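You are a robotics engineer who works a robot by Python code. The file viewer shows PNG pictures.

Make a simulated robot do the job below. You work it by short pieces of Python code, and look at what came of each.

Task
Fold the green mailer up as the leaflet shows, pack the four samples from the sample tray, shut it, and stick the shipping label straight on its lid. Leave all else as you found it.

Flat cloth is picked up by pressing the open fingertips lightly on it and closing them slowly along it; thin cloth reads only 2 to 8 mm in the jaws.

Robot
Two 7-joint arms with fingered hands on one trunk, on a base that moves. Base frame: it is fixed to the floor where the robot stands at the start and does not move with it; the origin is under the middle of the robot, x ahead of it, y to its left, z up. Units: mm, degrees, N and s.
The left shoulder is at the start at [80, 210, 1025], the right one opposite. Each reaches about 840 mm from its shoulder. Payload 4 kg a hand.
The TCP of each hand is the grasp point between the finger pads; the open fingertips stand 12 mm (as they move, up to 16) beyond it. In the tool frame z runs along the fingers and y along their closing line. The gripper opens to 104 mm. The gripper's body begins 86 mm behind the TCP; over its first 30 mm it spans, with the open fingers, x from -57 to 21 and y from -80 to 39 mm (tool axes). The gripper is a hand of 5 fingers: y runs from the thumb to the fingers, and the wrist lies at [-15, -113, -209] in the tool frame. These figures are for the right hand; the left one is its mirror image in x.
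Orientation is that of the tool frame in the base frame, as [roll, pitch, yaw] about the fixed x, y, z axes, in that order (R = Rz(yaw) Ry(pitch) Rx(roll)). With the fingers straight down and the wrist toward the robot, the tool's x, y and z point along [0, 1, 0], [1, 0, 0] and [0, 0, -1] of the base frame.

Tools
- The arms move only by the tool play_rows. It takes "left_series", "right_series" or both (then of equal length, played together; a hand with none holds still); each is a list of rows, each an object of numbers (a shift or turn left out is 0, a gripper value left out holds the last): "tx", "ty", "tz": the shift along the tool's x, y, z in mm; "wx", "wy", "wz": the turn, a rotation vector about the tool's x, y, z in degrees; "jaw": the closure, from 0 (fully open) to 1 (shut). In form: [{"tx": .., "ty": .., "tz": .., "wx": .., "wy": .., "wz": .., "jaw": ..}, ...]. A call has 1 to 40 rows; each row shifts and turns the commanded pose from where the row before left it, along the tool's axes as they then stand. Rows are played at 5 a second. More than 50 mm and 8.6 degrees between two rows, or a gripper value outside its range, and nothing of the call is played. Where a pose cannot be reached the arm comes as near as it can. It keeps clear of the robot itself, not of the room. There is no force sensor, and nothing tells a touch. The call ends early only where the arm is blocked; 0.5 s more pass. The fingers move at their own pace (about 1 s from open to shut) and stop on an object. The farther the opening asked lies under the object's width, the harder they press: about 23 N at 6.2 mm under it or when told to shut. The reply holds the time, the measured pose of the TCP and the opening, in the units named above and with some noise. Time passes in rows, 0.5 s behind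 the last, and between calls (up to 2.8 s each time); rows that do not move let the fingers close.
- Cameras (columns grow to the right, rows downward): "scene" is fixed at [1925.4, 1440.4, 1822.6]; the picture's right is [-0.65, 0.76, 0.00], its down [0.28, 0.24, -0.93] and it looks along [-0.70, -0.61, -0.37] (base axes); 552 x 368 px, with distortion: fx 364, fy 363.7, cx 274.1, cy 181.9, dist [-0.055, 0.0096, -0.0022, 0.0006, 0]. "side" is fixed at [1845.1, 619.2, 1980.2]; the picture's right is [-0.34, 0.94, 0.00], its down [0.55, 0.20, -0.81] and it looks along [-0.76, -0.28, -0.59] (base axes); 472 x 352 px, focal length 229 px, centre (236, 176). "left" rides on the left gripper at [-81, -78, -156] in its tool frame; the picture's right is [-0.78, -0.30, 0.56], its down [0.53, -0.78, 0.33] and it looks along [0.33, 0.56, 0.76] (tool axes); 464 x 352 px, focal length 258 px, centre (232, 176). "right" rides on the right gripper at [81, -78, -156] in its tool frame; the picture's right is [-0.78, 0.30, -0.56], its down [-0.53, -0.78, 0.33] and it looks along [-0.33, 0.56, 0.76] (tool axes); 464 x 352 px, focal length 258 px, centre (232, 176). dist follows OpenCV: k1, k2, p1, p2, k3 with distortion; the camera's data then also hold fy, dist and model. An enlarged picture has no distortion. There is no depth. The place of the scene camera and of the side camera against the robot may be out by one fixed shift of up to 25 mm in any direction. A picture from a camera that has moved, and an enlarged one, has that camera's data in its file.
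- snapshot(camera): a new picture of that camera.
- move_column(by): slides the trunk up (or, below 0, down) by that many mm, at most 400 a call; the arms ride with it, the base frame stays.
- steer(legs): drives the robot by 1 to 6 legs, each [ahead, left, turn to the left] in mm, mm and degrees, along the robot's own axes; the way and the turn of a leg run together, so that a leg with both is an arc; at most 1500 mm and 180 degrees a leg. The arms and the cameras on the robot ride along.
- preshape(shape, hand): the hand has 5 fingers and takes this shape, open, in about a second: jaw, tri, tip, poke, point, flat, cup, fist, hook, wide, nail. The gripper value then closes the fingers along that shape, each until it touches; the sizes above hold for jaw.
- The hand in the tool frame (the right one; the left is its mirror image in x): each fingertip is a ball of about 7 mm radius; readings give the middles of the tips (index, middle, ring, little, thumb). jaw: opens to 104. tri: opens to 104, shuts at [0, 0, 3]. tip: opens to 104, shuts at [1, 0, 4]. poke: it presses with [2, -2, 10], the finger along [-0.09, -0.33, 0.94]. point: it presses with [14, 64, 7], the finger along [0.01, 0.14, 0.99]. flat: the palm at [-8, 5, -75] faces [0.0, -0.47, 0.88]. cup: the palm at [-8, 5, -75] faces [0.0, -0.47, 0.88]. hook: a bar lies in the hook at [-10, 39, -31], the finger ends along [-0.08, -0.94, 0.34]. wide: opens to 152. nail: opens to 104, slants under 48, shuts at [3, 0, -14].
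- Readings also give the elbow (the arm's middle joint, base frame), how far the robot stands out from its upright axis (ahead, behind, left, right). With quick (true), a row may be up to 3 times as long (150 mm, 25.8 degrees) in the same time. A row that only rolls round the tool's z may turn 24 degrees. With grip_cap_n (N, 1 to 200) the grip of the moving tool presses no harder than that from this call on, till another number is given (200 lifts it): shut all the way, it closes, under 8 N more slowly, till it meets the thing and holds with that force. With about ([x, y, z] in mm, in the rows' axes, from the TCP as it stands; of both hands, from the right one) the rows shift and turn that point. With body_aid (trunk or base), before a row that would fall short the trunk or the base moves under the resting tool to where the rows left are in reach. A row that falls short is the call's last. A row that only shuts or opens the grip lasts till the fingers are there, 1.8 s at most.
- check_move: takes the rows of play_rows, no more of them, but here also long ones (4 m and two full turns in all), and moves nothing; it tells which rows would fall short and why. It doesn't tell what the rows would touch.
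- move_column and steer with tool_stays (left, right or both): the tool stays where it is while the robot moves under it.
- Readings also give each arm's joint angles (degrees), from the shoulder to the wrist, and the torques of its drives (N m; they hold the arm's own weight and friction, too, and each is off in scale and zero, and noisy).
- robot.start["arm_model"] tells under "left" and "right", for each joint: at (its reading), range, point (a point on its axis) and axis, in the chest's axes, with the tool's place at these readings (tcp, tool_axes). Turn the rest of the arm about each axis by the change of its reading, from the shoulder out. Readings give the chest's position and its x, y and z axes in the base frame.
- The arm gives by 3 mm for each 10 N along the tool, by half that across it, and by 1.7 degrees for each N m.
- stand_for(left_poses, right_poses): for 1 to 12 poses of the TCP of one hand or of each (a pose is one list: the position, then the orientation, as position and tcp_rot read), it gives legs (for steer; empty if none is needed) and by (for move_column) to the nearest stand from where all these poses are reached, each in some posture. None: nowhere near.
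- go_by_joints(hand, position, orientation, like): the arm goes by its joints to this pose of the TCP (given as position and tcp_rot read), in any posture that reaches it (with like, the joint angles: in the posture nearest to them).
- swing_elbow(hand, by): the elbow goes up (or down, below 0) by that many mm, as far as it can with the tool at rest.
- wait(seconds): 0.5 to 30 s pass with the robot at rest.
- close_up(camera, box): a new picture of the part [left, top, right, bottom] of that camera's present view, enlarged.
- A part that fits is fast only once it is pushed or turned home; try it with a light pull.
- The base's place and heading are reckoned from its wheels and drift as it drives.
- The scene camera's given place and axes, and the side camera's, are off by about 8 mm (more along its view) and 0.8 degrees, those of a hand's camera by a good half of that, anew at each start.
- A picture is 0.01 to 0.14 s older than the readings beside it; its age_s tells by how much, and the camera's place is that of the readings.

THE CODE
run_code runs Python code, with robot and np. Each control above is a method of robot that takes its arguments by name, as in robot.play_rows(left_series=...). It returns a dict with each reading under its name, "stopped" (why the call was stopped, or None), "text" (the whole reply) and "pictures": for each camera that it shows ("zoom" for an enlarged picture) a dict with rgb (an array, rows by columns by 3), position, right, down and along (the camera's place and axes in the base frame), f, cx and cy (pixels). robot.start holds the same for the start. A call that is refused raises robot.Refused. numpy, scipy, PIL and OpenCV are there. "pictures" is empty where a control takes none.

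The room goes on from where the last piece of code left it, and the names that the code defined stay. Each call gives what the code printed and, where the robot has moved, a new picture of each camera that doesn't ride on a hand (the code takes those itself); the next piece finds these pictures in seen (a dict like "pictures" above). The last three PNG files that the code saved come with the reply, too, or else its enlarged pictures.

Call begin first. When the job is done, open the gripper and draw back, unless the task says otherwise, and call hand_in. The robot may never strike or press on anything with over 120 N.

Request:
begin()

```text
The code runs in /workdir/runs/start0.
time_s: 0.0
left_position: [521.0, 316.2, 1077.8]
left_tcp_rot: [-179.9, 0.0, 90.0]
left_grip_width: 103.6
left_shape: jaw
left_fingertips: [[-5.8, 58.4, 3.0], [10.8, 58.9, 4.0], [27.5, 59.7, -0.2], [43.2, 57.0, -19.1], [0.7, -59.6, 2.4]]
left_joint angles: [44.6, 93.9, -30.0, 80.0, 59.7, -115.4, 17.4]
left_joint torques: [-1.05, 14.05, 3.23, 2.03, -0.32, 1.02, 0.06]
left_elbow: [286.7, 427.5, 1030.8]
right_position: [520.4, -199.8, 1114.3]
right_tcp_rot: [-179.9, 0.0, 90.0]
right_grip_width: 103.7
right_shape: jaw
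right_fingertips: [[5.9, 58.3, 2.5], [-11.4, 58.2, 4.0], [-28.0, 58.6, 0.7], [-42.9, 57.1, -19.3], [0.1, -59.2, 2.0]]
right_joint angles: [33.4, 105.5, -38.7, 77.8, 65.8, -115.4, 34.4]
right_joint torques: [0.31, 16.25, 4.13, 0.11, -0.42, 0.77, 0.05]
right_elbow: [317.0, -379.8, 1092.3]
trunk travel left (down, up): [-400.0, 440.0]
robot x, y, heading: [-0.8, -1.8, 0.2]
stands out: [597.0, 270.0, 501.0, 459.0]
chest position: [3.6, 1.0, 1024.1]
chest axes: [[1.0, 0.0, -0.0029], [0.0, 1.0, -0.0003], [0.0029, 0.0003, 1.0]]
at 0 s; pictures: scene, side
```

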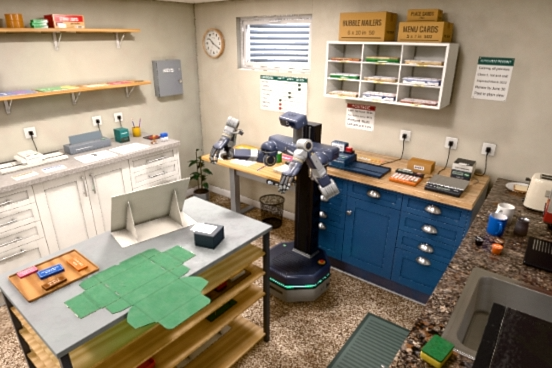

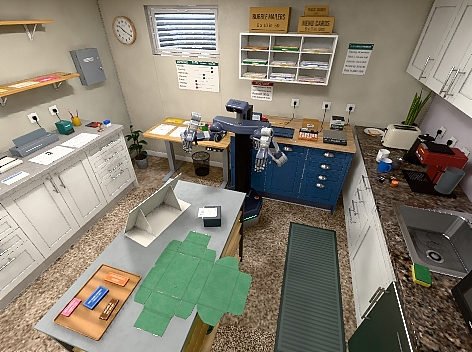

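```python
from PIL import Image
import cv2
print(robot.start.keys())
print(robot.start['arm_model'])
r=robot.close_up(camera='side',box=[30,170,270,350])
print(r['text'])
r=robot.close_up(camera='scene',box=[0,170,280,356])
print(r['text'])
```

```text
dict_keys(['stopped', 'text', 'time_s', 'left_position', 'left_tcp_rot', 'left_grip_width', 'left_shape', 'left_fingertips', 'left_joint angles', 'left_joint torques', 'left_elbow', 'right_position', 'right_tcp_rot', 'right_grip_width', 'right_shape', 'right_fingertips', 'right_joint angles', 'right_joint torques', 'right_elbow', 'trunk travel left (down, up)', 'robot x, y, heading', 'stands out', 'chest position', 'chest axes', 'pictures', 'arm_model'])
{'left': {'at': [44.59, 93.88, -30.05, 79.99, 59.65, -115.41, 17.38], 'range': [[-107.0, 107.0], [-66.0, 124.0], [-147.0, 147.0], [2.0, 147.0], [-164.0, 164.0], [-115.0, 115.0], [-172.0, 172.0]], 'point': [[76.8, 209.7, 70.4], [77.0, 209.7, 0.4], [140.9, 272.7, 6.7], [284.0, 427.7, 4.1], [311.9, 386.6, 88.6], [398.9, 331.5, 264.7], [441.3, 331.5, 209.0]], 'axis': [[-0.0029, -0.0003, 1.0], [0.702, -0.7122, 0.0018], [-0.7103, -0.7004, -0.0699], [0.6332, -0.5926, -0.4979], [-0.4261, 0.2702, -0.8634], [-0.2377, -0.9543, -0.1813], [-0.6056, -0.0004, 0.7958]], 'slides': [False, False, False, False, False, False, False], 'tcp': [513.3, 316.6, 56.0], 'tool_axes': [[0.0, 1.0, 0.0005], [1.0, 0.0, 0.0047], [0.0047, 0.0005, -1.0]]}, 'right': {'at': [33.4, 105.53, -38.68, 77.83, 65.78, -115.42, 34.43], 'range': [[-107.0, 107.0], [-66.0, 124.0], [-147.0, 147.0], [2.0, 147.0], [-164.0, 164.0], [-115.0, 115.0], [-172.0, 172.0]], 'point': [[76.8, -210.3, 70.3], [77.0, -210.3, 0.3], [149.3, -258.1, 24.6], [314.7, -382.2, 66.2], [331.7, -320.2, 140.2], [399.6, -216.0, 301.9], [442.0, -216.0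, 246.2]], 'axis': [[0.0029, 0.0003, -1.0], [-0.5505, -0.8348, -0.0019], [0.8035, -0.5305, 0.2699], [-0.5713, -0.5598, 0.6003], [0.333, 0.5104, 0.7929], [0.4499, -0.825, 0.3421], [0.6056, 0.0002, -0.7958]], 'slides': [False, False, False, False, False, False, False], 'tcp': [514.1, -201.0, 93.3], 'tool_axes': [[0.0, 1.0, 0.0003], [1.0, 0.0, 0.0047], [0.0047, 0.0003, -1.0]]}}
1.96 times; it has an f, cx and cy of its own
1.88 times; it has an f, cx and cy of its own
at 0 s; pictures: 002_zoom.png, 003_zoom.png
```

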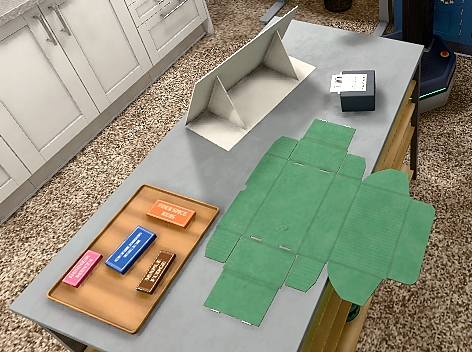

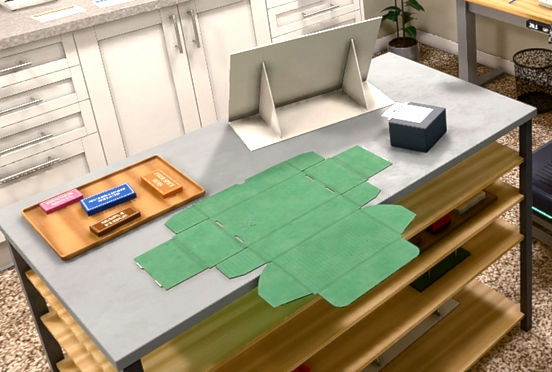

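```python
import numpy as np, json
from scipy.spatial.transform import Rotation as Rot
np.set_printoptions(precision=1,suppress=True)
def save(p,name,scale=1):
    im=Image.fromarray(np.asarray(p['rgb']).astype(np.uint8))
    if scale!=1: im=im.resize((int(im.width*scale),int(im.height*scale)),Image.LANCZOS)
    im.save(name)
def snap(cam):
    r=robot.snapshot(camera=cam); return r['pictures'][cam]
def ray(p,u,v):
    x=(u-p['cx'])/p['f']; y=(v-p['cy'])/p.get('fy',p['f'])
    if p.get('dist') is not None:
        pts=cv2.undistortPoints(np.array([[[x,y]]],float),np.eye(3),np.array(p['dist'],float)); x,y=pts[0,0]
    d=np.array(p['right'])*x+np.array(p['down'])*y+np.array(p['along'])
    return np.array(p['position'],float),d/np.linalg.norm(d)
def onz(p,u,v,z):
    o,d=ray(p,u,v); return o+d*(z-o[2])/d[2]
def tri(*obs):
    A=np.zeros((3,3));b=np.zeros(3);rs=[]
    for p,u,v in obs:
        o,d=ray(p,u,v);M=np.eye(3)-np.outer(d,d);A+=M;b+=M@o;rs.append((o,M))
    X=np.linalg.solve(A,b)
    return X,[round(float(np.linalg.norm(M@(X-o))),1) for o,M in rs]
def proj(p,X):
    X=np.atleast_2d(np.array(X,float))-np.array(p['position'])
    x=X@np.array(p['right']);y=X@np.array(p['down']);z=X@np.array(p['along'])
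    x=x/z;y=y/z
    if p.get('dist') is not None:
        k1,k2,p1,p2,k3=p['dist'];r2=x*x+y*y;s=1+k1*r2+k2*r2**2+k3*r2**3
        x,y=x*s+2*p1*x*y+p2*(r2+2*x*x),y*s+p1*(r2+2*y*y)+2*p2*x*y
    return np.stack([x*p['f']+p['cx'],y*p.get('fy',p['f'])+p['cy']],1)
pl=snap('left');pr=snap('right')
save(pl,'l.png',2);save(pr,'r.png',2)
print({k:v for k,v in pl.items() if k!='rgb'})
S0=robot.start['pictures']
print({k:v for k,v in S0['scene'].items() if k!='rgb'})
print(tri((S0['scene'],272,226),(S0['side'],245,192)))
print(tri((S0['scene'],59,356),(S0['side'],130,400)))
print(tri((S0['scene'],210,300),(S0['side'],244,314)))
print(tri((S0['scene'],194,255),(S0['side'],210,235)))
```

```text
{'position': array([ 442.4,  235.9, 1232.6]), 'right': array([-0.3, -0.8, -0.6]), 'down': array([-0.8,  0.5, -0.3]), 'along': array([ 0.6,  0.3, -0.8]), 'f': 257.5, 'cx': 232.0, 'cy': 176.0, 'age_s': 0.048}
{'position': array([1925.4, 1440.4, 1822.6]), 'right': array([-0.7,  0.8,  0. ]), 'down': array([ 0.3,  0.2, -0.9]), 'along': array([-0.7, -0.6, -0.4]), 'f': 364.0, 'cx': 274.1, 'cy': 181.9, 'fy': 363.7, 'dist': array([-0.1,  0. , -0. ,  0. ,  0. ]), 'model': 'radial', 'age_s': 0.102}
(array([513.8, 208.3, 808. ]), [7.1, 7.1])
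(array([1745.7,  150.2,  703.5]), [42.2, 42.2])
(array([1320. ,  515.8,  883.9]), [74.6, 74.6])
(array([1018.2,  139.7,  829.3]), [10.3, 10.3])
at 0 s; pictures: l.png, r.png
```

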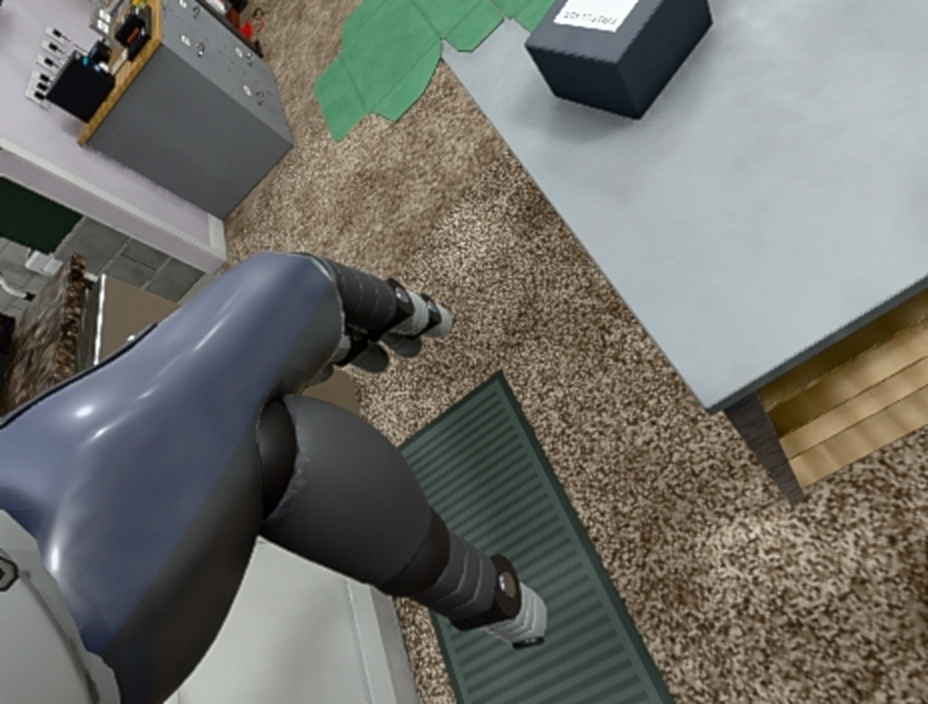

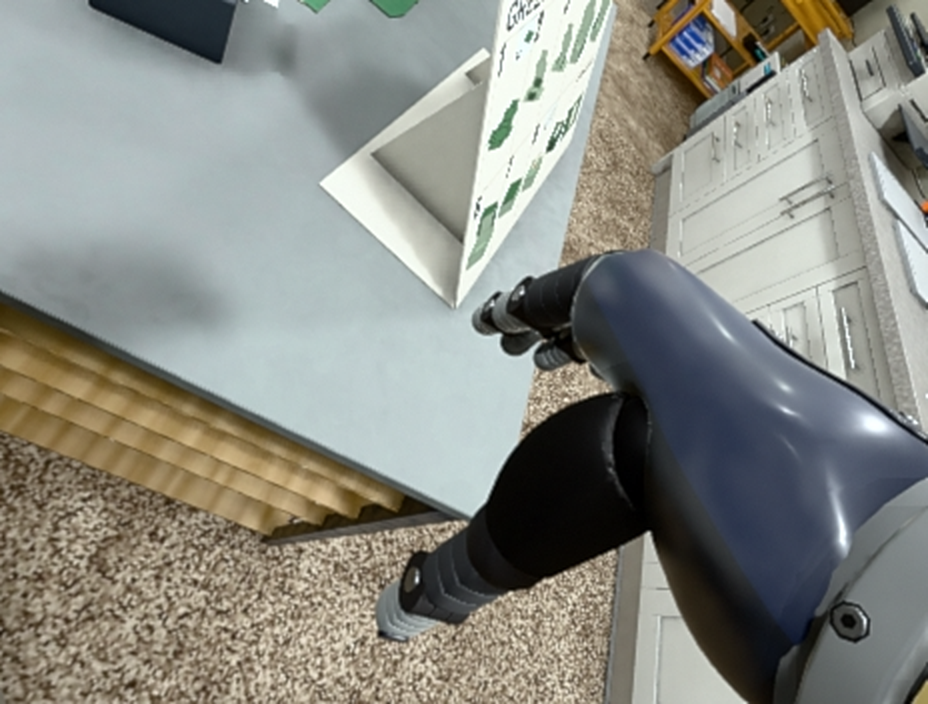

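```python
zs=robot.close_up(camera='side',box=[30,170,270,350])['pictures']['zoom']
zc=robot.close_up(camera='scene',box=[0,170,280,356])['pictures']['zoom']
pts={'table corner near robot +y':((535,108),(423,45)),
'table corner far -y':None,
'stand base c1':((249,151),(228,151)),
'stand base c2':((394,103),(316,67)),
'stand top1':((230,53),(193,83)),
'stand top2':((382,17),(298,7)),
'tray c1':((206,192),(220,209)),
'tray c2':((62,261),(135,334)),
'tray c3':((21,211),(46,296)),
'tray c4':((156,155),(144,185)),
'flapA':((167,290),(258,325)),
'flapB':((133,258),(203,305)),
'flapC':((357,146),(315,119)),
'flapD':((393,163),(356,129)),
'lidc':((273,307),(362,305)),
'labelbox':((446,108),(375,70)),
}
for k,v in pts.items():
    if v: print(k,tri((zc,*v[0]),(zs,*v[1])))
ST=dict(robot.start)
def upd(r):
    for k,v in r.items():
        if k not in('pictures','text'): ST[k]=v
    if r.get('stopped'): print('STOPPED:',r['stopped'])
    return r
def rpy2R(a): return Rot.from_euler('xyz',a,degrees=True).as_matrix()
def R2rpy(R): return Rot.from_matrix(R).as_euler('xyz',degrees=True)
def pose(h): return np.array(ST[h+'_position'],float),rpy2R(ST[h+'_tcp_rot'])
def show():
    for h in('left','right'):
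        print(h,ST[h+'_position'],ST[h+'_tcp_rot'],'w',ST[h+'_grip_width'],'J',ST[h+'_joint angles'],'elb',ST[h+'_elbow'])
    print('base',ST['robot x, y, heading'],'chest',ST['chest position'],'t',ST['time_s'])
```

```text
table corner near robot +y (array([538.1, 221.5, 822.2]), [5.7, 5.7])
stand base c1 (array([1236.2, -174.5,  840. ]), [8.5, 8.5])
stand base c2 (array([ 810.3, -109.1,  834.5]), [7.0, 7.0])
stand top1 (array([1223., -223., 1104.]), [4.0, 4.0])
stand top2 (array([ 805.5, -143.4, 1101.4]), [2.3, 2.3])
tray c1 (array([1397.4,  -75. ,  841.2]), [7.2, 7.2])
tray c2 (array([1700.9,  -61.7,  839.6]), [10.1, 10.1])
tray c3 (array([1711.8, -308.1,  848.7]), [7.5, 7.5])
tray c4 (array([1415.7, -313.4,  854. ]), [6.6, 6.6])
flapA (array([1591.4,  176.7,  830.3]), [8.6, 8.6])
flapB (array([1602.3,   38.9,  839.1]), [8.2, 8.2])
flapC (array([1026.3,    6.6,  829.6]), [6.4, 6.4])
flapD (array([1018.1,  151.7,  832.2]), [5.2, 5.2])
lidc (array([1476.7,  378. ,  831.2]), [9.0, 9.0])
labelbox (array([815. , 134.8, 904.6]), [5.0, 5.0])
at 0 s; pictures: 006_zoom.png, 007_zoom.png
```

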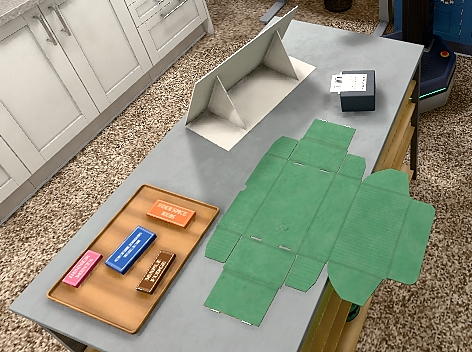

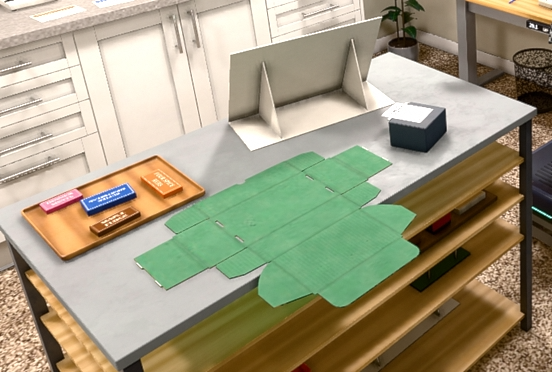

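```python
def orth(M):
    U,_,Vt=np.linalg.svd(M);return U@Vt
CAM={}
for h,p in(('left',pl),('right',pr)):
    P,R=pose(h)
    C=np.stack([p['right'],p['down'],p['along']],1)
    CAM[h]=(R.T@(np.array(p['position'])-P),orth(R.T@C))
    print(h,CAM[h][0],np.round(CAM[h][1].T,3).tolist())
def rows_between(p0,R0,p1,R1,n):
    rv=Rot.from_matrix(R0.T@R1).as_rotvec()
    rows=[];Rp=R0;
    for i in range(n):
        d=Rp.T@((p1-p0)/n)
        w=np.degrees(rv)/n
        rows.append(dict(tx=float(d[0]),ty=float(d[1]),tz=float(d[2]),wx=float(w[0]),wy=float(w[1]),wz=float(w[2])))
        Rp=Rp@Rot.from_rotvec(rv/n).as_matrix()
    return rows
def nsteps(p0,R0,p1,R1,v=40,w=7.5):
    a=np.degrees(np.linalg.norm(Rot.from_matrix(R0.T@R1).as_rotvec()))
    return int(max(1,np.ceil(np.linalg.norm(p1-p0)/v),np.ceil(a/w)))
def check(h,p1,R1):
    p0,R0=pose(h);p1=np.array(p1,float)
    rows=rows_between(p0,R0,p1,R1,min(40,nsteps(p0,R0,p1,R1)))
    r=robot.check_move(**{h+'_series':rows});return r['text']
def campose(h,cpos,target,roll=0):
    a=np.array(target,float)-np.array(cpos,float);a/=np.linalg.norm(a)
    rt=np.cross(a,[0,0,1.]);rt/=np.linalg.norm(rt);dn=np.cross(a,rt)
    C=np.stack([rt,dn,a],1)@Rot.from_euler('z',roll,degrees=True).as_matrix()
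    R=C@CAM[h][1].T
    return np.array(cpos,float)-R@CAM[h][0],R
for roll in(-60,-30,0,30,60):
    p,R=campose('right',[620,-560,1200],[1000,-260,970],roll)
    print(roll,p,R2rpy(R),check('right',p,R))
```

```text
left [ -80.3  -78.9 -154.7] [[-0.776, -0.297, 0.557], [0.536, -0.776, 0.333], [0.333, 0.557, 0.761]]
right [  81.   -76.3 -155.2] [[-0.776, 0.296, -0.557], [-0.535, -0.776, 0.333], [-0.334, 0.556, 0.761]]
-60 [ 765.6 -484.  1102.6] [159.4  12.8 157.5] right hand would fall short: row 6, 7, 8, 9, 10 (row 6: the arm would meet the robot's body; short by 16.0 mm and 3.0 degrees; no clear posture reaches the last pose from here; it does with the base 141.0 mm ahead and -141.0 to the left and the trunk moved by 150.0; with body_aid the robot looks for a place from which the rows are in reach)
right fingertips at the last pose, as now bent (base frame): [[776.0, -430.0, 1121.0], [792.0, -435.0, 1124.0], [806.0, -443.0, 1131.0], [813.0, -455.0, 1151.0], [748.0, -537.0, 1083.0]]
-30 [ 752.9 -476.8 1091.1] [149.1 -12.2 144.3] right hand would fall short: row 6, 7, 8, 9, 10 (row 6: the arm would meet the robot's body; short by 6.0 mm and 1.0 degrees; no clear posture reaches the last pose from here; it does with the base 141.0 mm ahead and -141.0 to the left and the trunk moved by 150.0; with body_aid the robot looks for a place from which the rows are in reach)
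right fingertips at the last pose, as now bent (base frame): [[782.0, -436.0, 1121.0], [796.0, -444.0, 1117.0], [809.0, -456.0, 1117.0], [817.0, -476.0, 1129.0], [718.0, -514.0, 1062.0]]
0 [ 740.3 -463.8 1087.2] [143.6 -38.8 133.6] right hand would fall short: row 6, 7, 8, 9 (row 6: the arm would meet the robot's body; short by 6.0 mm and 1.0 degrees; no clear posture reaches the last pose from here; it does with the base 141.0 mm ahead and -141.0 to the left; with body_aid the robot looks for a place from which the rows are in reach)
right fingertips at the last pose, as now bent (base frame): [[785.0, -442.0, 1118.0], [795.0, -451.0, 1107.0], [804.0, -464.0, 1099.0], [809.0, -487.0, 1100.0], [690.0, -480.0, 1060.0]]
30 [ 731.1 -448.4 1092. ] [145.  -65.8 119.3] right hand would fall short: row 8, 9, 10 (row 8: joint 4 at its end (1 is at the shoulder); short by 21.0 mm and 4.0 degrees; no clear posture reaches the last pose from here; it does with the base 200.0 mm ahead and 0.0 to the left; with body_aid the robot looks for a place from which the rows are in reach)
right fingertips at the last pose, as now bent (base frame): [[785.0, -448.0, 1112.0], [790.0, -453.0, 1096.0], [793.0, -463.0, 1082.0], [791.0, -486.0, 1074.0], [673.0, -444.0, 1079.0]]
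60 [ 727.7 -434.8 1104.1] [-109.1  -82.7    1.8] right hand would fall short: row 12, 13 (row 12: joint 4 at its end (1 is at the shoulder); short by 12.0 mm and 3.0 degrees; no clear posture reaches the last pose from here; it does with the base 100.0 mm ahead and 0.0 to the left; it does with the tool turned by [17.0, -6.0, -24.0] degrees about the base axes; with body_aid the robot looks for a place from which the rows are in reach)
right fingertips at the last pose, as now bent (base frame): [[783.0, -450.0, 1105.0], [782.0, -449.0, 1088.0], [779.0, -453.0, 1071.0], [770.0, -471.0, 1057.0], [671.0, -416.0, 1112.0]]
at 0 s; pictures: scene, side
```

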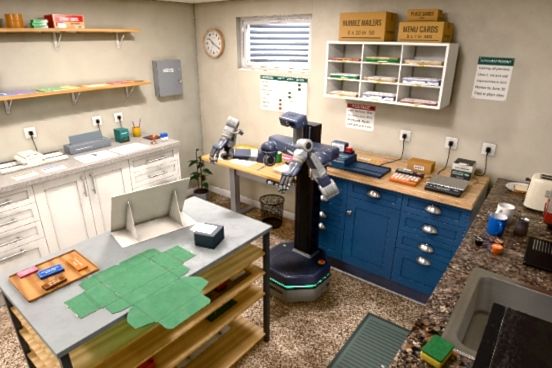

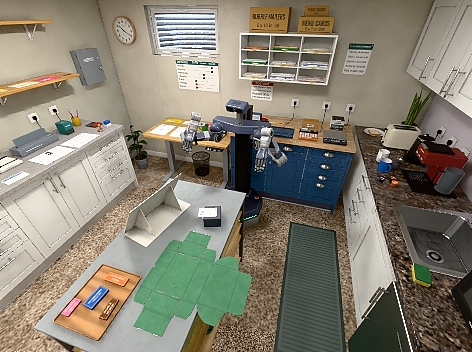

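```python
ps=snap('side');pc=snap('scene')
def topview(p,z,x0,x1,y0,y1,res,grid=None):
    # image: columns = +x, rows = -y (up is +y)
    xs=np.arange(x0,x1,res);ys=np.arange(y1,y0,-res)
    X,Y=np.meshgrid(xs,ys);P=np.stack([X.ravel(),Y.ravel(),np.full(X.size,z)],1)
    uv=proj(p,P).astype(np.float32)
    zz=(P-np.array(p['position']))@np.array(p['along'])
    uv[zz<=0]=-100
    im=cv2.remap(np.asarray(p['rgb']).astype(np.uint8),uv[:,0].reshape(X.shape),uv[:,1].reshape(X.shape),cv2.INTER_CUBIC)
    if grid:
        im=np.ascontiguousarray(im);ov=im.copy()
        for x in np.arange(np.ceil(x0/grid)*grid,x1,grid):
            c=int(round((x-x0)/res));cv2.line(ov,(c,0),(c,im.shape[0]),(255,255,0),1)
        for y in np.arange(np.ceil(y0/grid)*grid,y1,grid):
            c=int(round((y1-y)/res));cv2.line(ov,(0,c),(im.shape[1],c),(255,255,0),1)
        im=cv2.addWeighted(im,0.7,ov,0.3,0)
        for x in np.arange(np.ceil(x0/grid)*grid,x1,grid):
            c=int(round((x-x0)/res));cv2.putText(im,str(int(x)),(c+2,12),0,0.4,(255,0,0),1)
        for y in np.arange(np.ceil(y0/grid)*grid,y1,grid):
            c=int(round((y1-y)/res));cv2.putText(im,str(int(y)),(2,c-2),0,0.4,(255,0,0),1)
    return im
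Image.fromarray(topview(ps,0,-1500,2200,-2200,1600,4,500)).save('a.png')
Image.fromarray(topview(ps,832,400,2000,-600,600,1.6,100)).save('b.png')
Image.fromarray(topview(pr,0,-500,3500,-2200,600,4,500)).save('c.png')
```

```text
at 0 s; pictures: a.png, b.png, c.png
```

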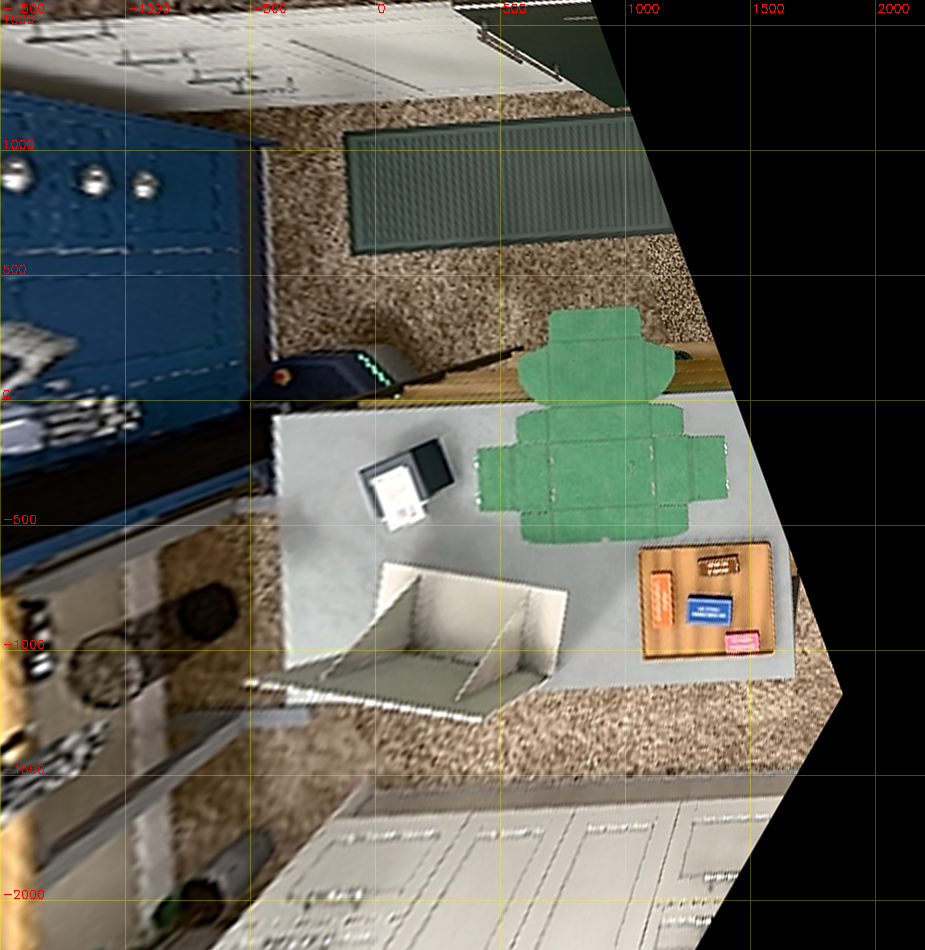

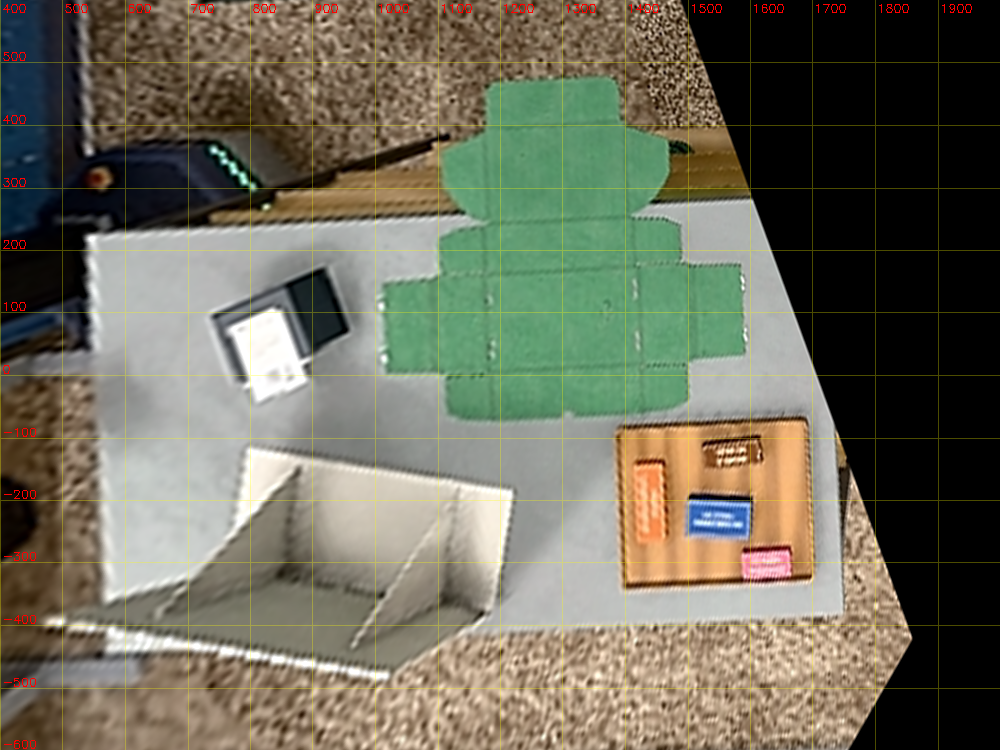

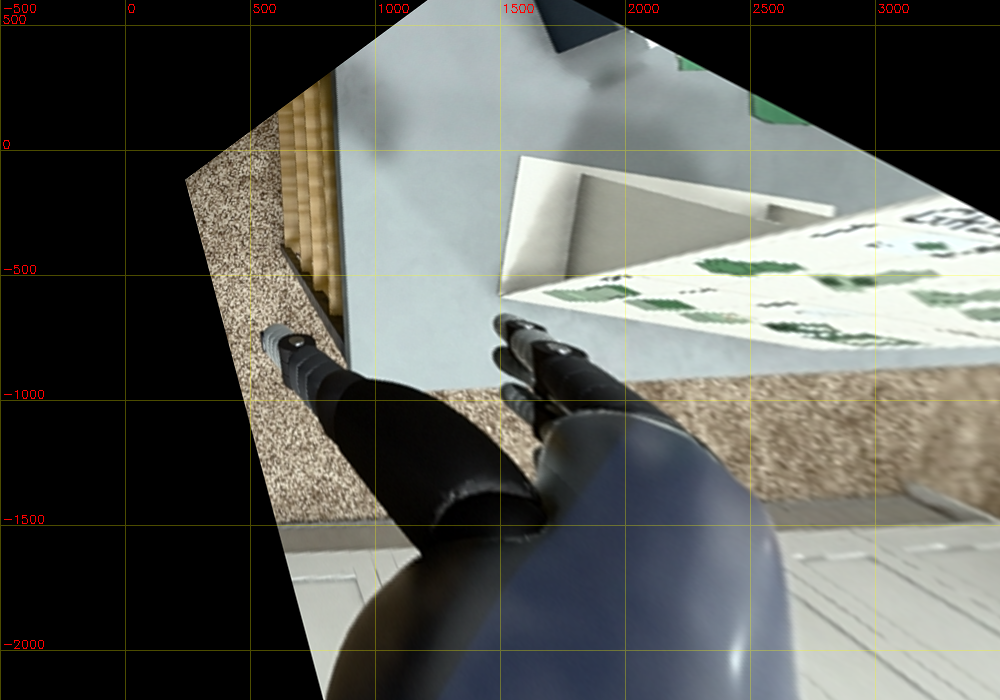

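```python
upd(robot.move_column(by=150))
upd(robot.steer(legs=[[100,0,0],[50,-900,0],[250,0,0]]))
show()
p=snap('left');save(p,'l.png',2)
```

```text
left [930.5, -573.4, 1226.8] [-179.8, -0.1, 91.1] w 103.6 J [44.6, 93.9, -30.1, 79.9, 59.7, -115.4, 17.4] elb [693.3, -468.2, 1176.4]
right [940.7, -1091.3, 1263.9] [-179.8, -0.1, 90.9] w 103.8 J [33.4, 105.5, -38.7, 77.8, 65.8, -115.5, 34.4] elb [739.8, -1276.3, 1241.9]
base [410.8, -900.2, 1.1] chest [420.3, -900.0, 1176.0] t 10.2
at 10 s; pictures: scene, side, l.png
```

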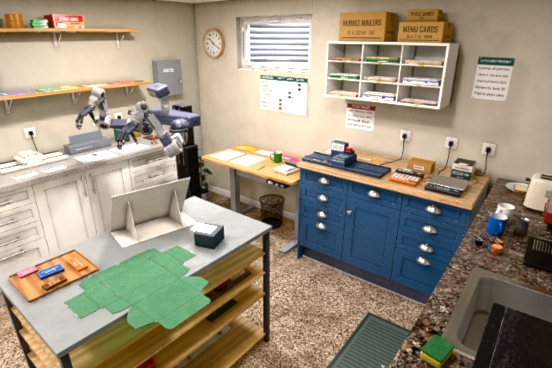

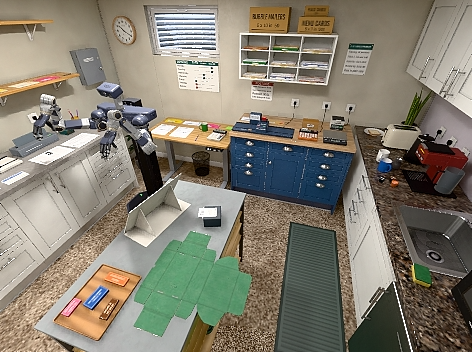

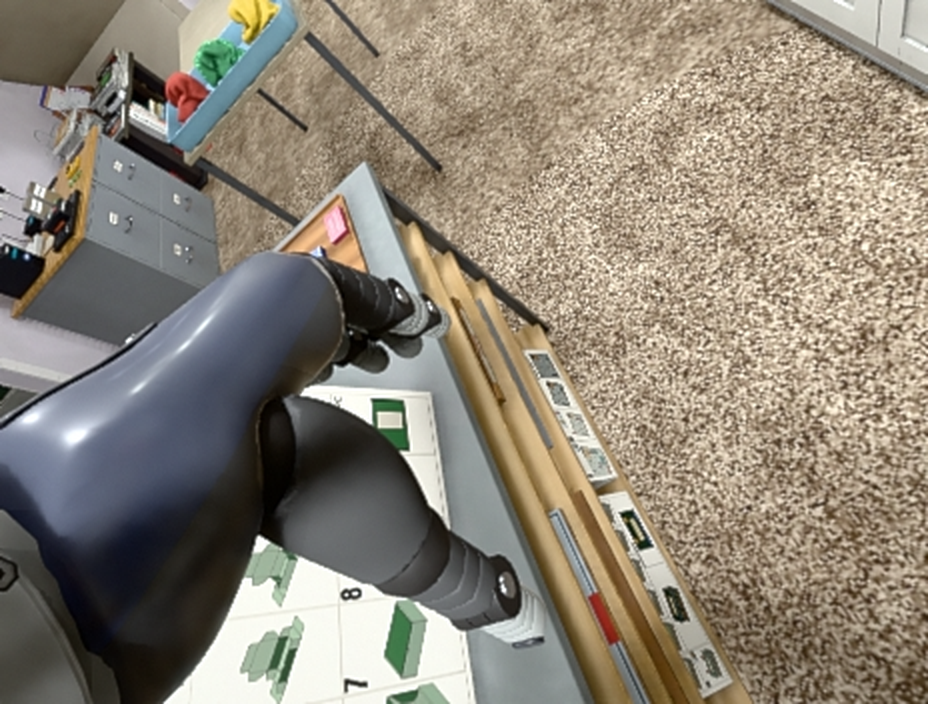

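```python
def play(**kw):
    return upd(robot.play_rows(**kw))
def move(h,p1=None,R1=None,jaw=None,v=40,w=7.5,extra=0,**kw):
    p0,R0=pose(h)
    p1=p0 if p1 is None else np.array(p1,float);R1=R0 if R1 is None else R1
    n=nsteps(p0,R0,p1,R1,v,w)
    rows=rows_between(p0,R0,p1,R1,n)+[dict() for _ in range(extra)]
    rows=[r if r else dict(tx=0.) for r in rows]
    if jaw is not None:
        for r in rows:r['jaw']=float(jaw)
    for i in range(0,len(rows),40):
        r=play(**{h+'_series':rows[i:i+40]},**kw)
        if r.get('stopped'):break
    p,R=pose(h)
    e=np.linalg.norm(p-p1);ea=np.degrees(np.linalg.norm(Rot.from_matrix(R.T@R1).as_rotvec()))
    if e>3 or ea>2: print(h,'err',p-p1,round(ea,1));
    return r
def aim(h,cpos,target,uv,Rref):
    # least rotation from Rref that puts target at pixel uv
    a=np.array(target,float)-np.array(cpos,float);a/=np.linalg.norm(a)
    d=np.array([(uv[0]-232)/257.5,(uv[1]-176)/257.5,1]);d/=np.linalg.norm(d)
    d=Rref@CAM[h][1]@d
    ax=np.cross(d,a);s=np.linalg.norm(ax)
    R=Rot.from_rotvec(ax/s*np.arctan2(s,d@a)).as_matrix()@Rref
    return np.array(cpos,float)-R@CAM[h][0],R
Rz=lambda a:Rot.from_euler('z',a,degrees=True).as_matrix()
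Rx=lambda a:Rot.from_euler('x',a,degrees=True).as_matrix()
Ry=lambda a:Rot.from_euler('y',a,degrees=True).as_matrix()
P0,R0=pose('left')
for yaw in(0,30,60):
    p,R=aim('left',[850,-780,1300],[1000,-260,970],(300,110),Rz(yaw)@R0)
    print(yaw,p,R2rpy(R),check('left',p,R))
```

```text
0 [ 819.6 -598.5 1247.9] [174.1 -42.9 130.3] left hand would fall short: row 2, 3, 4, 5, 6, 7, 8 (row 2: the arm would meet the robot's body; short by 9.0 mm and 4.0 degrees; another posture of the arm reaches the last pose; with body_aid the robot looks for a place from which the rows are in reach)
left fingertips at the last pose, as now bent (base frame): [[866.0, -566.0, 1247.0], [858.0, -556.0, 1258.0], [852.0, -548.0, 1273.0], [849.0, -552.0, 1296.0], [769.0, -633.0, 1243.0]]
30 [ 804.9 -613.  1218.4] [164.2 -25.  148.1] left hand would fall short: row 3, 4, 5, 6, 7, 8, 9 (row 3: the arm would meet the robot's body; short by 14.0 mm and 7.0 degrees; another posture of the arm reaches the last pose; with body_aid the robot looks for a place from which the rows are in reach)
left fingertips at the last pose, as now bent (base frame): [[842.0, -571.0, 1229.0], [829.0, -562.0, 1235.0], [817.0, -554.0, 1246.0], [808.0, -558.0, 1268.0], [766.0, -657.0, 1203.0]]
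60 [ 803.3 -630.  1190.9] [161.1  -7.6 159.9] left hand would fall short: row 3, 4, 5, 6, 7, 8, 9, 10 (row 3: the arm would meet the robot's body; short by 4.0 mm and 2.0 degrees; another posture of the arm reaches the last pose; with body_aid the robot looks for a place from which the rows are in reach)
left fingertips at the last pose, as now bent (base frame): [[828.0, -581.0, 1207.0], [812.0, -574.0, 1208.0], [797.0, -568.0, 1215.0], [782.0, -573.0, 1234.0], [780.0, -681.0, 1171.0]]
at 10 s; pictures: scene, side
```

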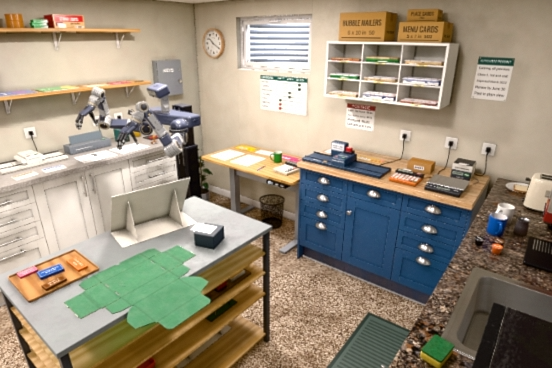

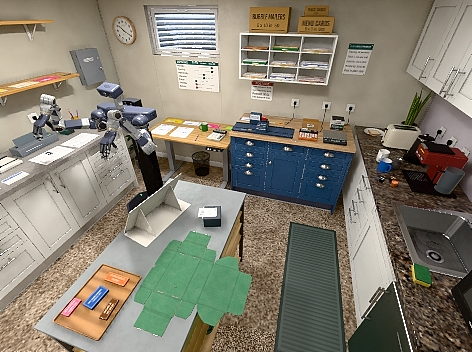

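```python
upd(robot.steer(legs=[[60,0,0],[0,0,50]]))
show()
p=snap('right');save(p,'r.png',2)
```

```text
left [548.4, -294.2, 1227.3] [-179.8, 0.0, 141.8] w 103.6 J [44.6, 93.8, -30.1, 80.0, 59.7, -115.4, 17.4] elb [315.5, -410.5, 1177.4]
right [956.5, -614.9, 1264.5] [-179.8, 0.0, 141.8] w 103.8 J [33.4, 105.5, -38.7, 77.8, 65.8, -115.4, 34.4] elb [973.0, -882.1, 1240.9]
base [476.8, -898.9, 51.7] chest [477.9, -895.3, 1175.7] t 13.7
at 14 s; pictures: scene, side, r.png
```

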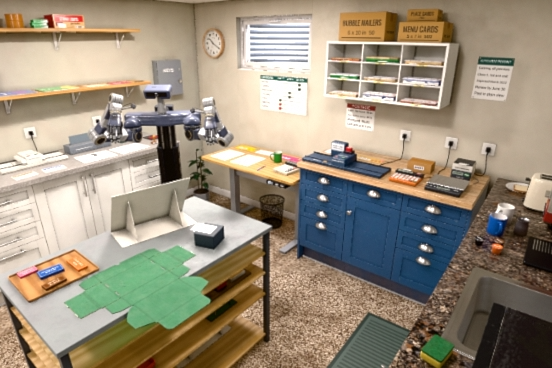

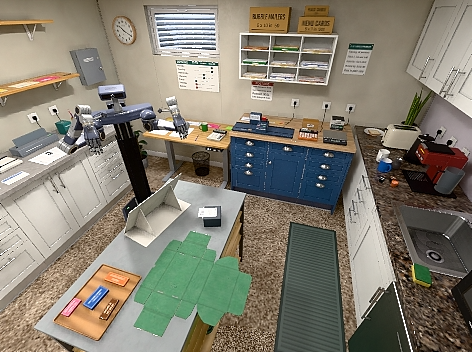

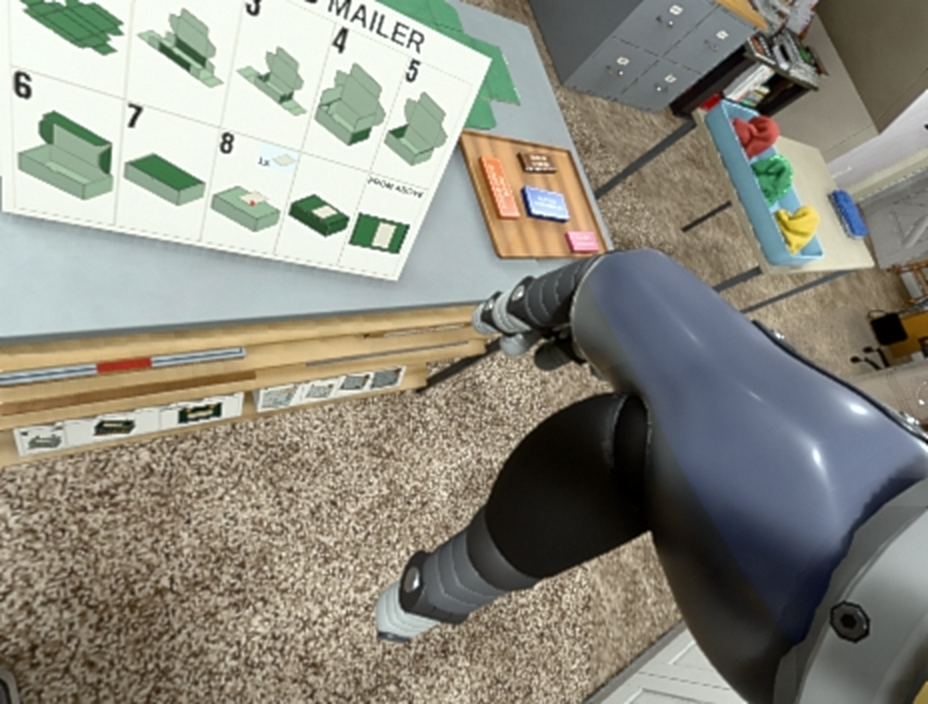

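```python
upd(robot.steer(legs=[[0,0,8]]))
upd(robot.move_column(by=-80))
p=snap('right');save(p,'r.png',2)
```

```text
at 16 s; pictures: scene, side, r.png
```

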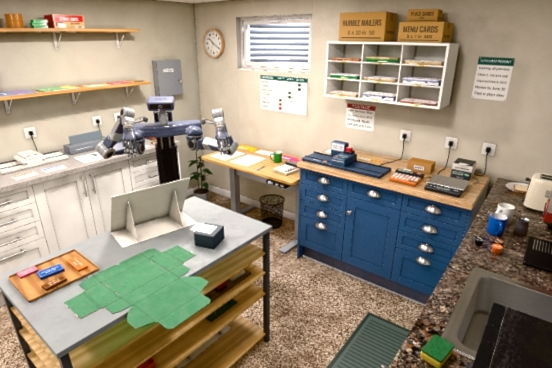

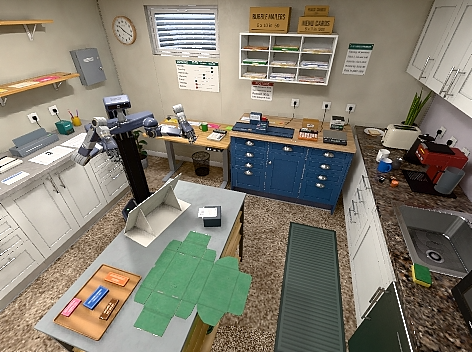

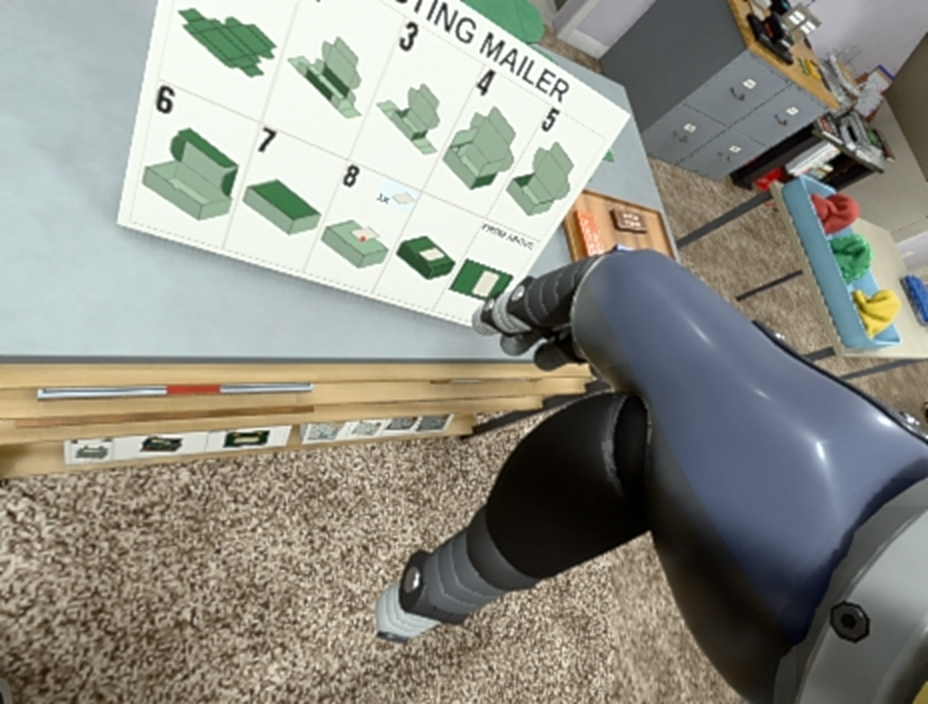

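```python
def zoom(cam,box): return robot.close_up(camera=cam,box=[float(b) for b in box])['pictures']['zoom']
def zc_(cam,u,v,w):
    h=w*352/464; 
    W,H={'left':(464,352),'right':(464,352),'side':(472,352),'scene':(552,368)}[cam]
    l=min(max(u-w/2,0),W-w);t=min(max(v-h/2,0),H-h)
    return zoom(cam,[l,t,l+w,t+h])
def mosaic(ims,cols,name,scale=1):
    ims=[np.asarray(i['rgb'] if isinstance(i,dict) else i).astype(np.uint8) for i in ims]
    h=max(i.shape[0] for i in ims);w=max(i.shape[1] for i in ims)
    rows=(len(ims)+cols-1)//cols
    M=np.zeros((h*rows,w*cols,3),np.uint8)
    for k,i in enumerate(ims):M[(k//cols)*h:(k//cols)*h+i.shape[0],(k%cols)*w:(k%cols)*w+i.shape[1]]=i
    im=Image.fromarray(M)
    if scale!=1: im=im.resize((int(im.width*scale),int(im.height*scale)),Image.LANCZOS)
    im.save(name)
mosaic([zc_('right',*c,78) for c in[(114,22),(163,36),(205,55),(240,70)]],2,'a.png',1.3)
mosaic([zc_('right',*c,78) for c in[(270,85),(96,84),(141,98),(182,112)]],2,'b.png',1.3)
mosaic([zc_('right',*c,78) for c in[(215,125),(245,135)]]+[zc_('right',230,40,160)],2,'c.png',1.3)
```

```text
at 16 s; pictures: a.png, b.png, c.png
```

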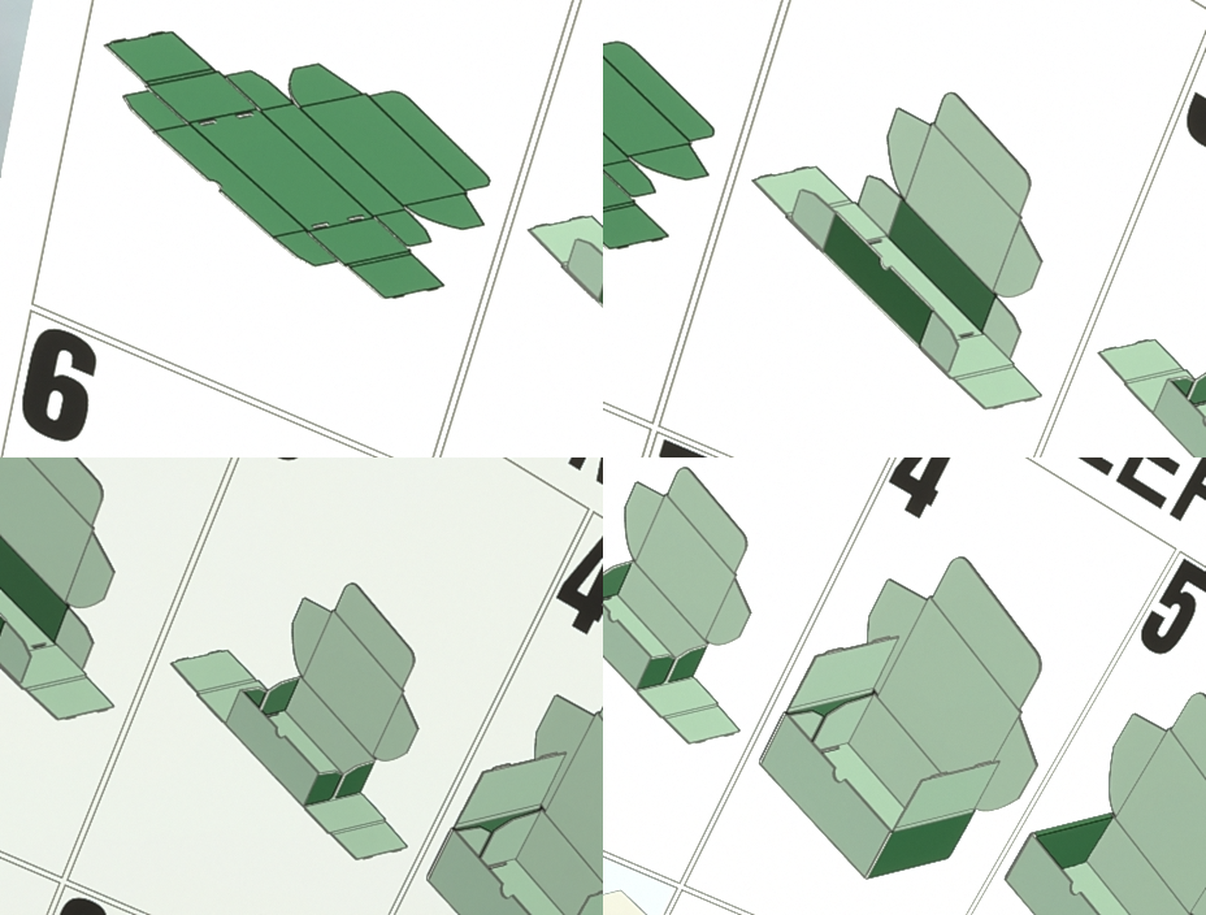

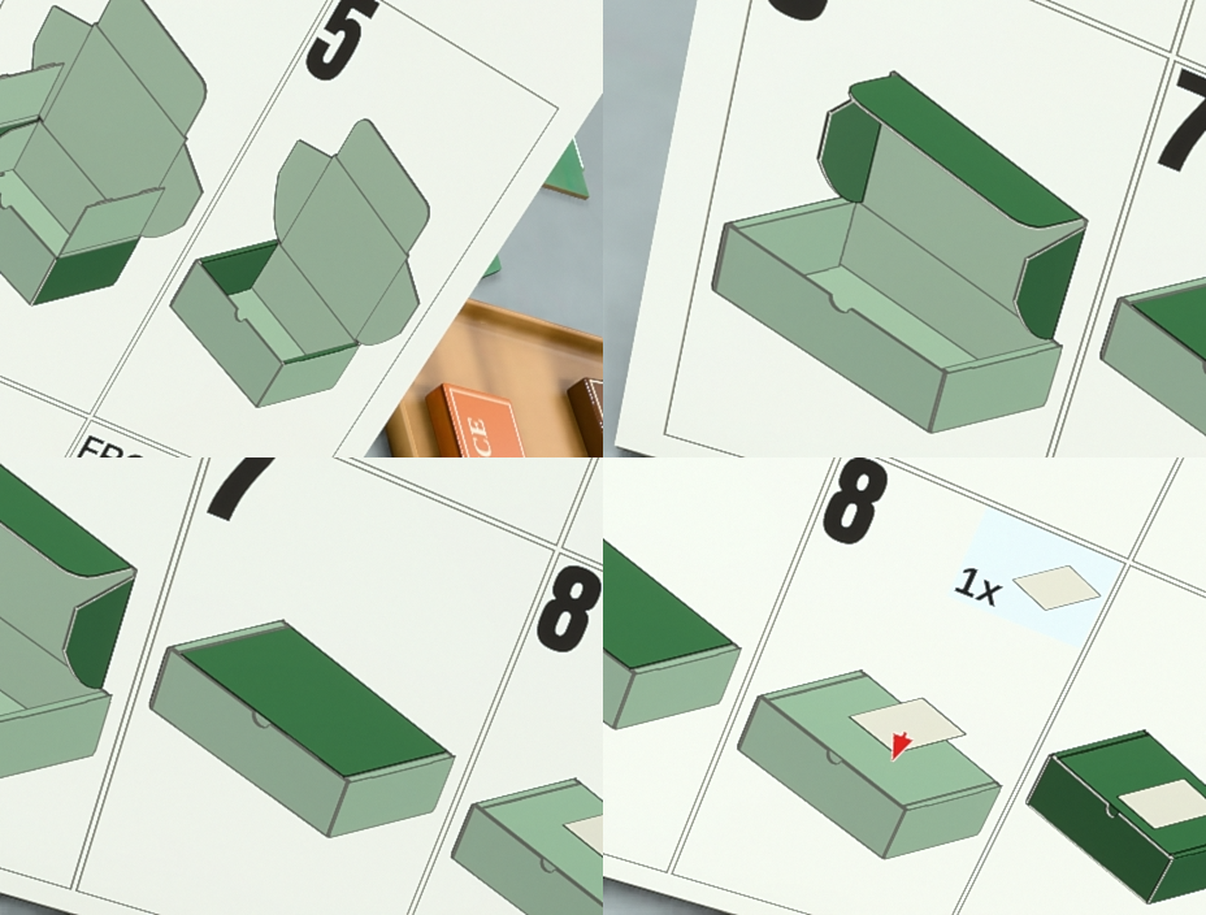

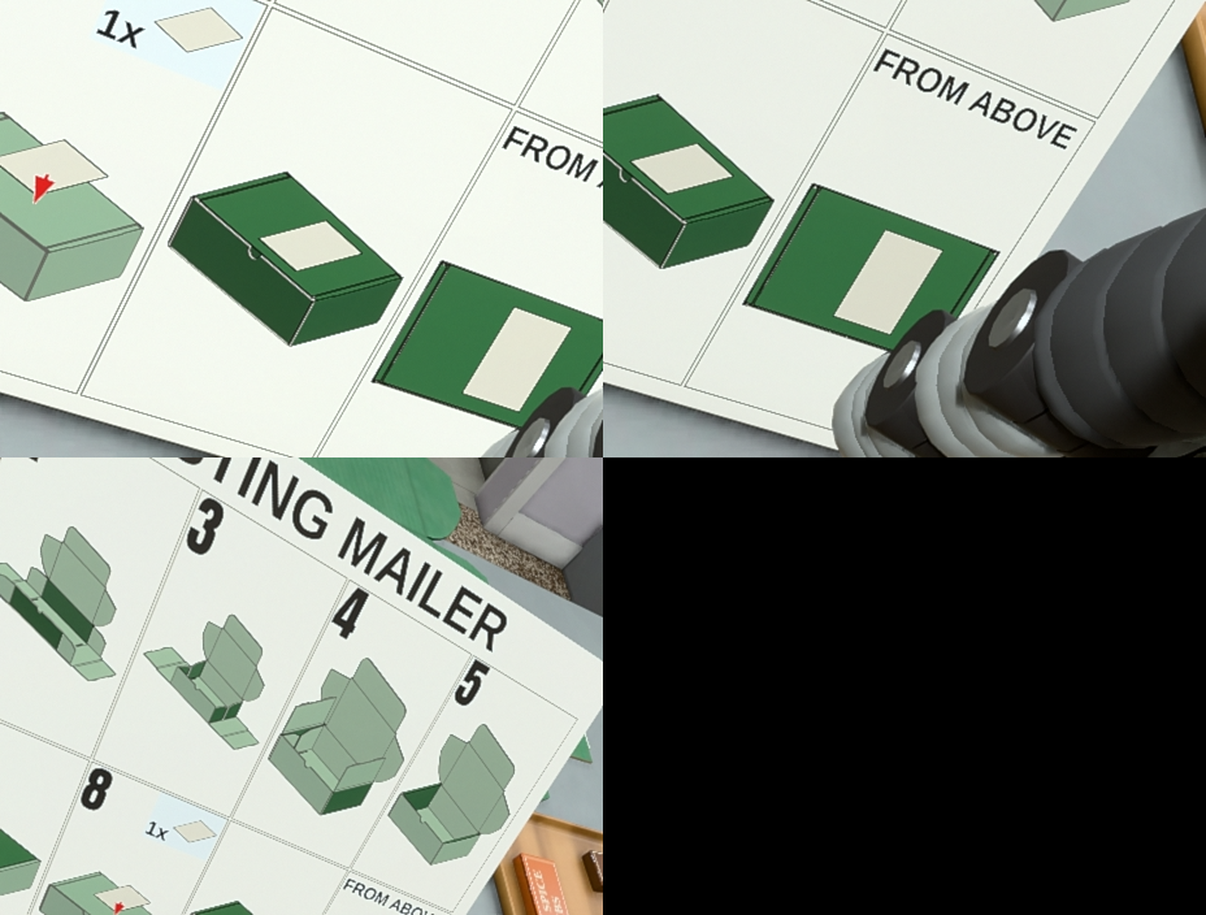

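```python
upd(robot.move_column(by=80))
upd(robot.steer(legs=[[0,0,-5]]))
p=snap('right');save(p,'r.png',2)
```

```text
at 19 s; pictures: scene, side, r.png
```

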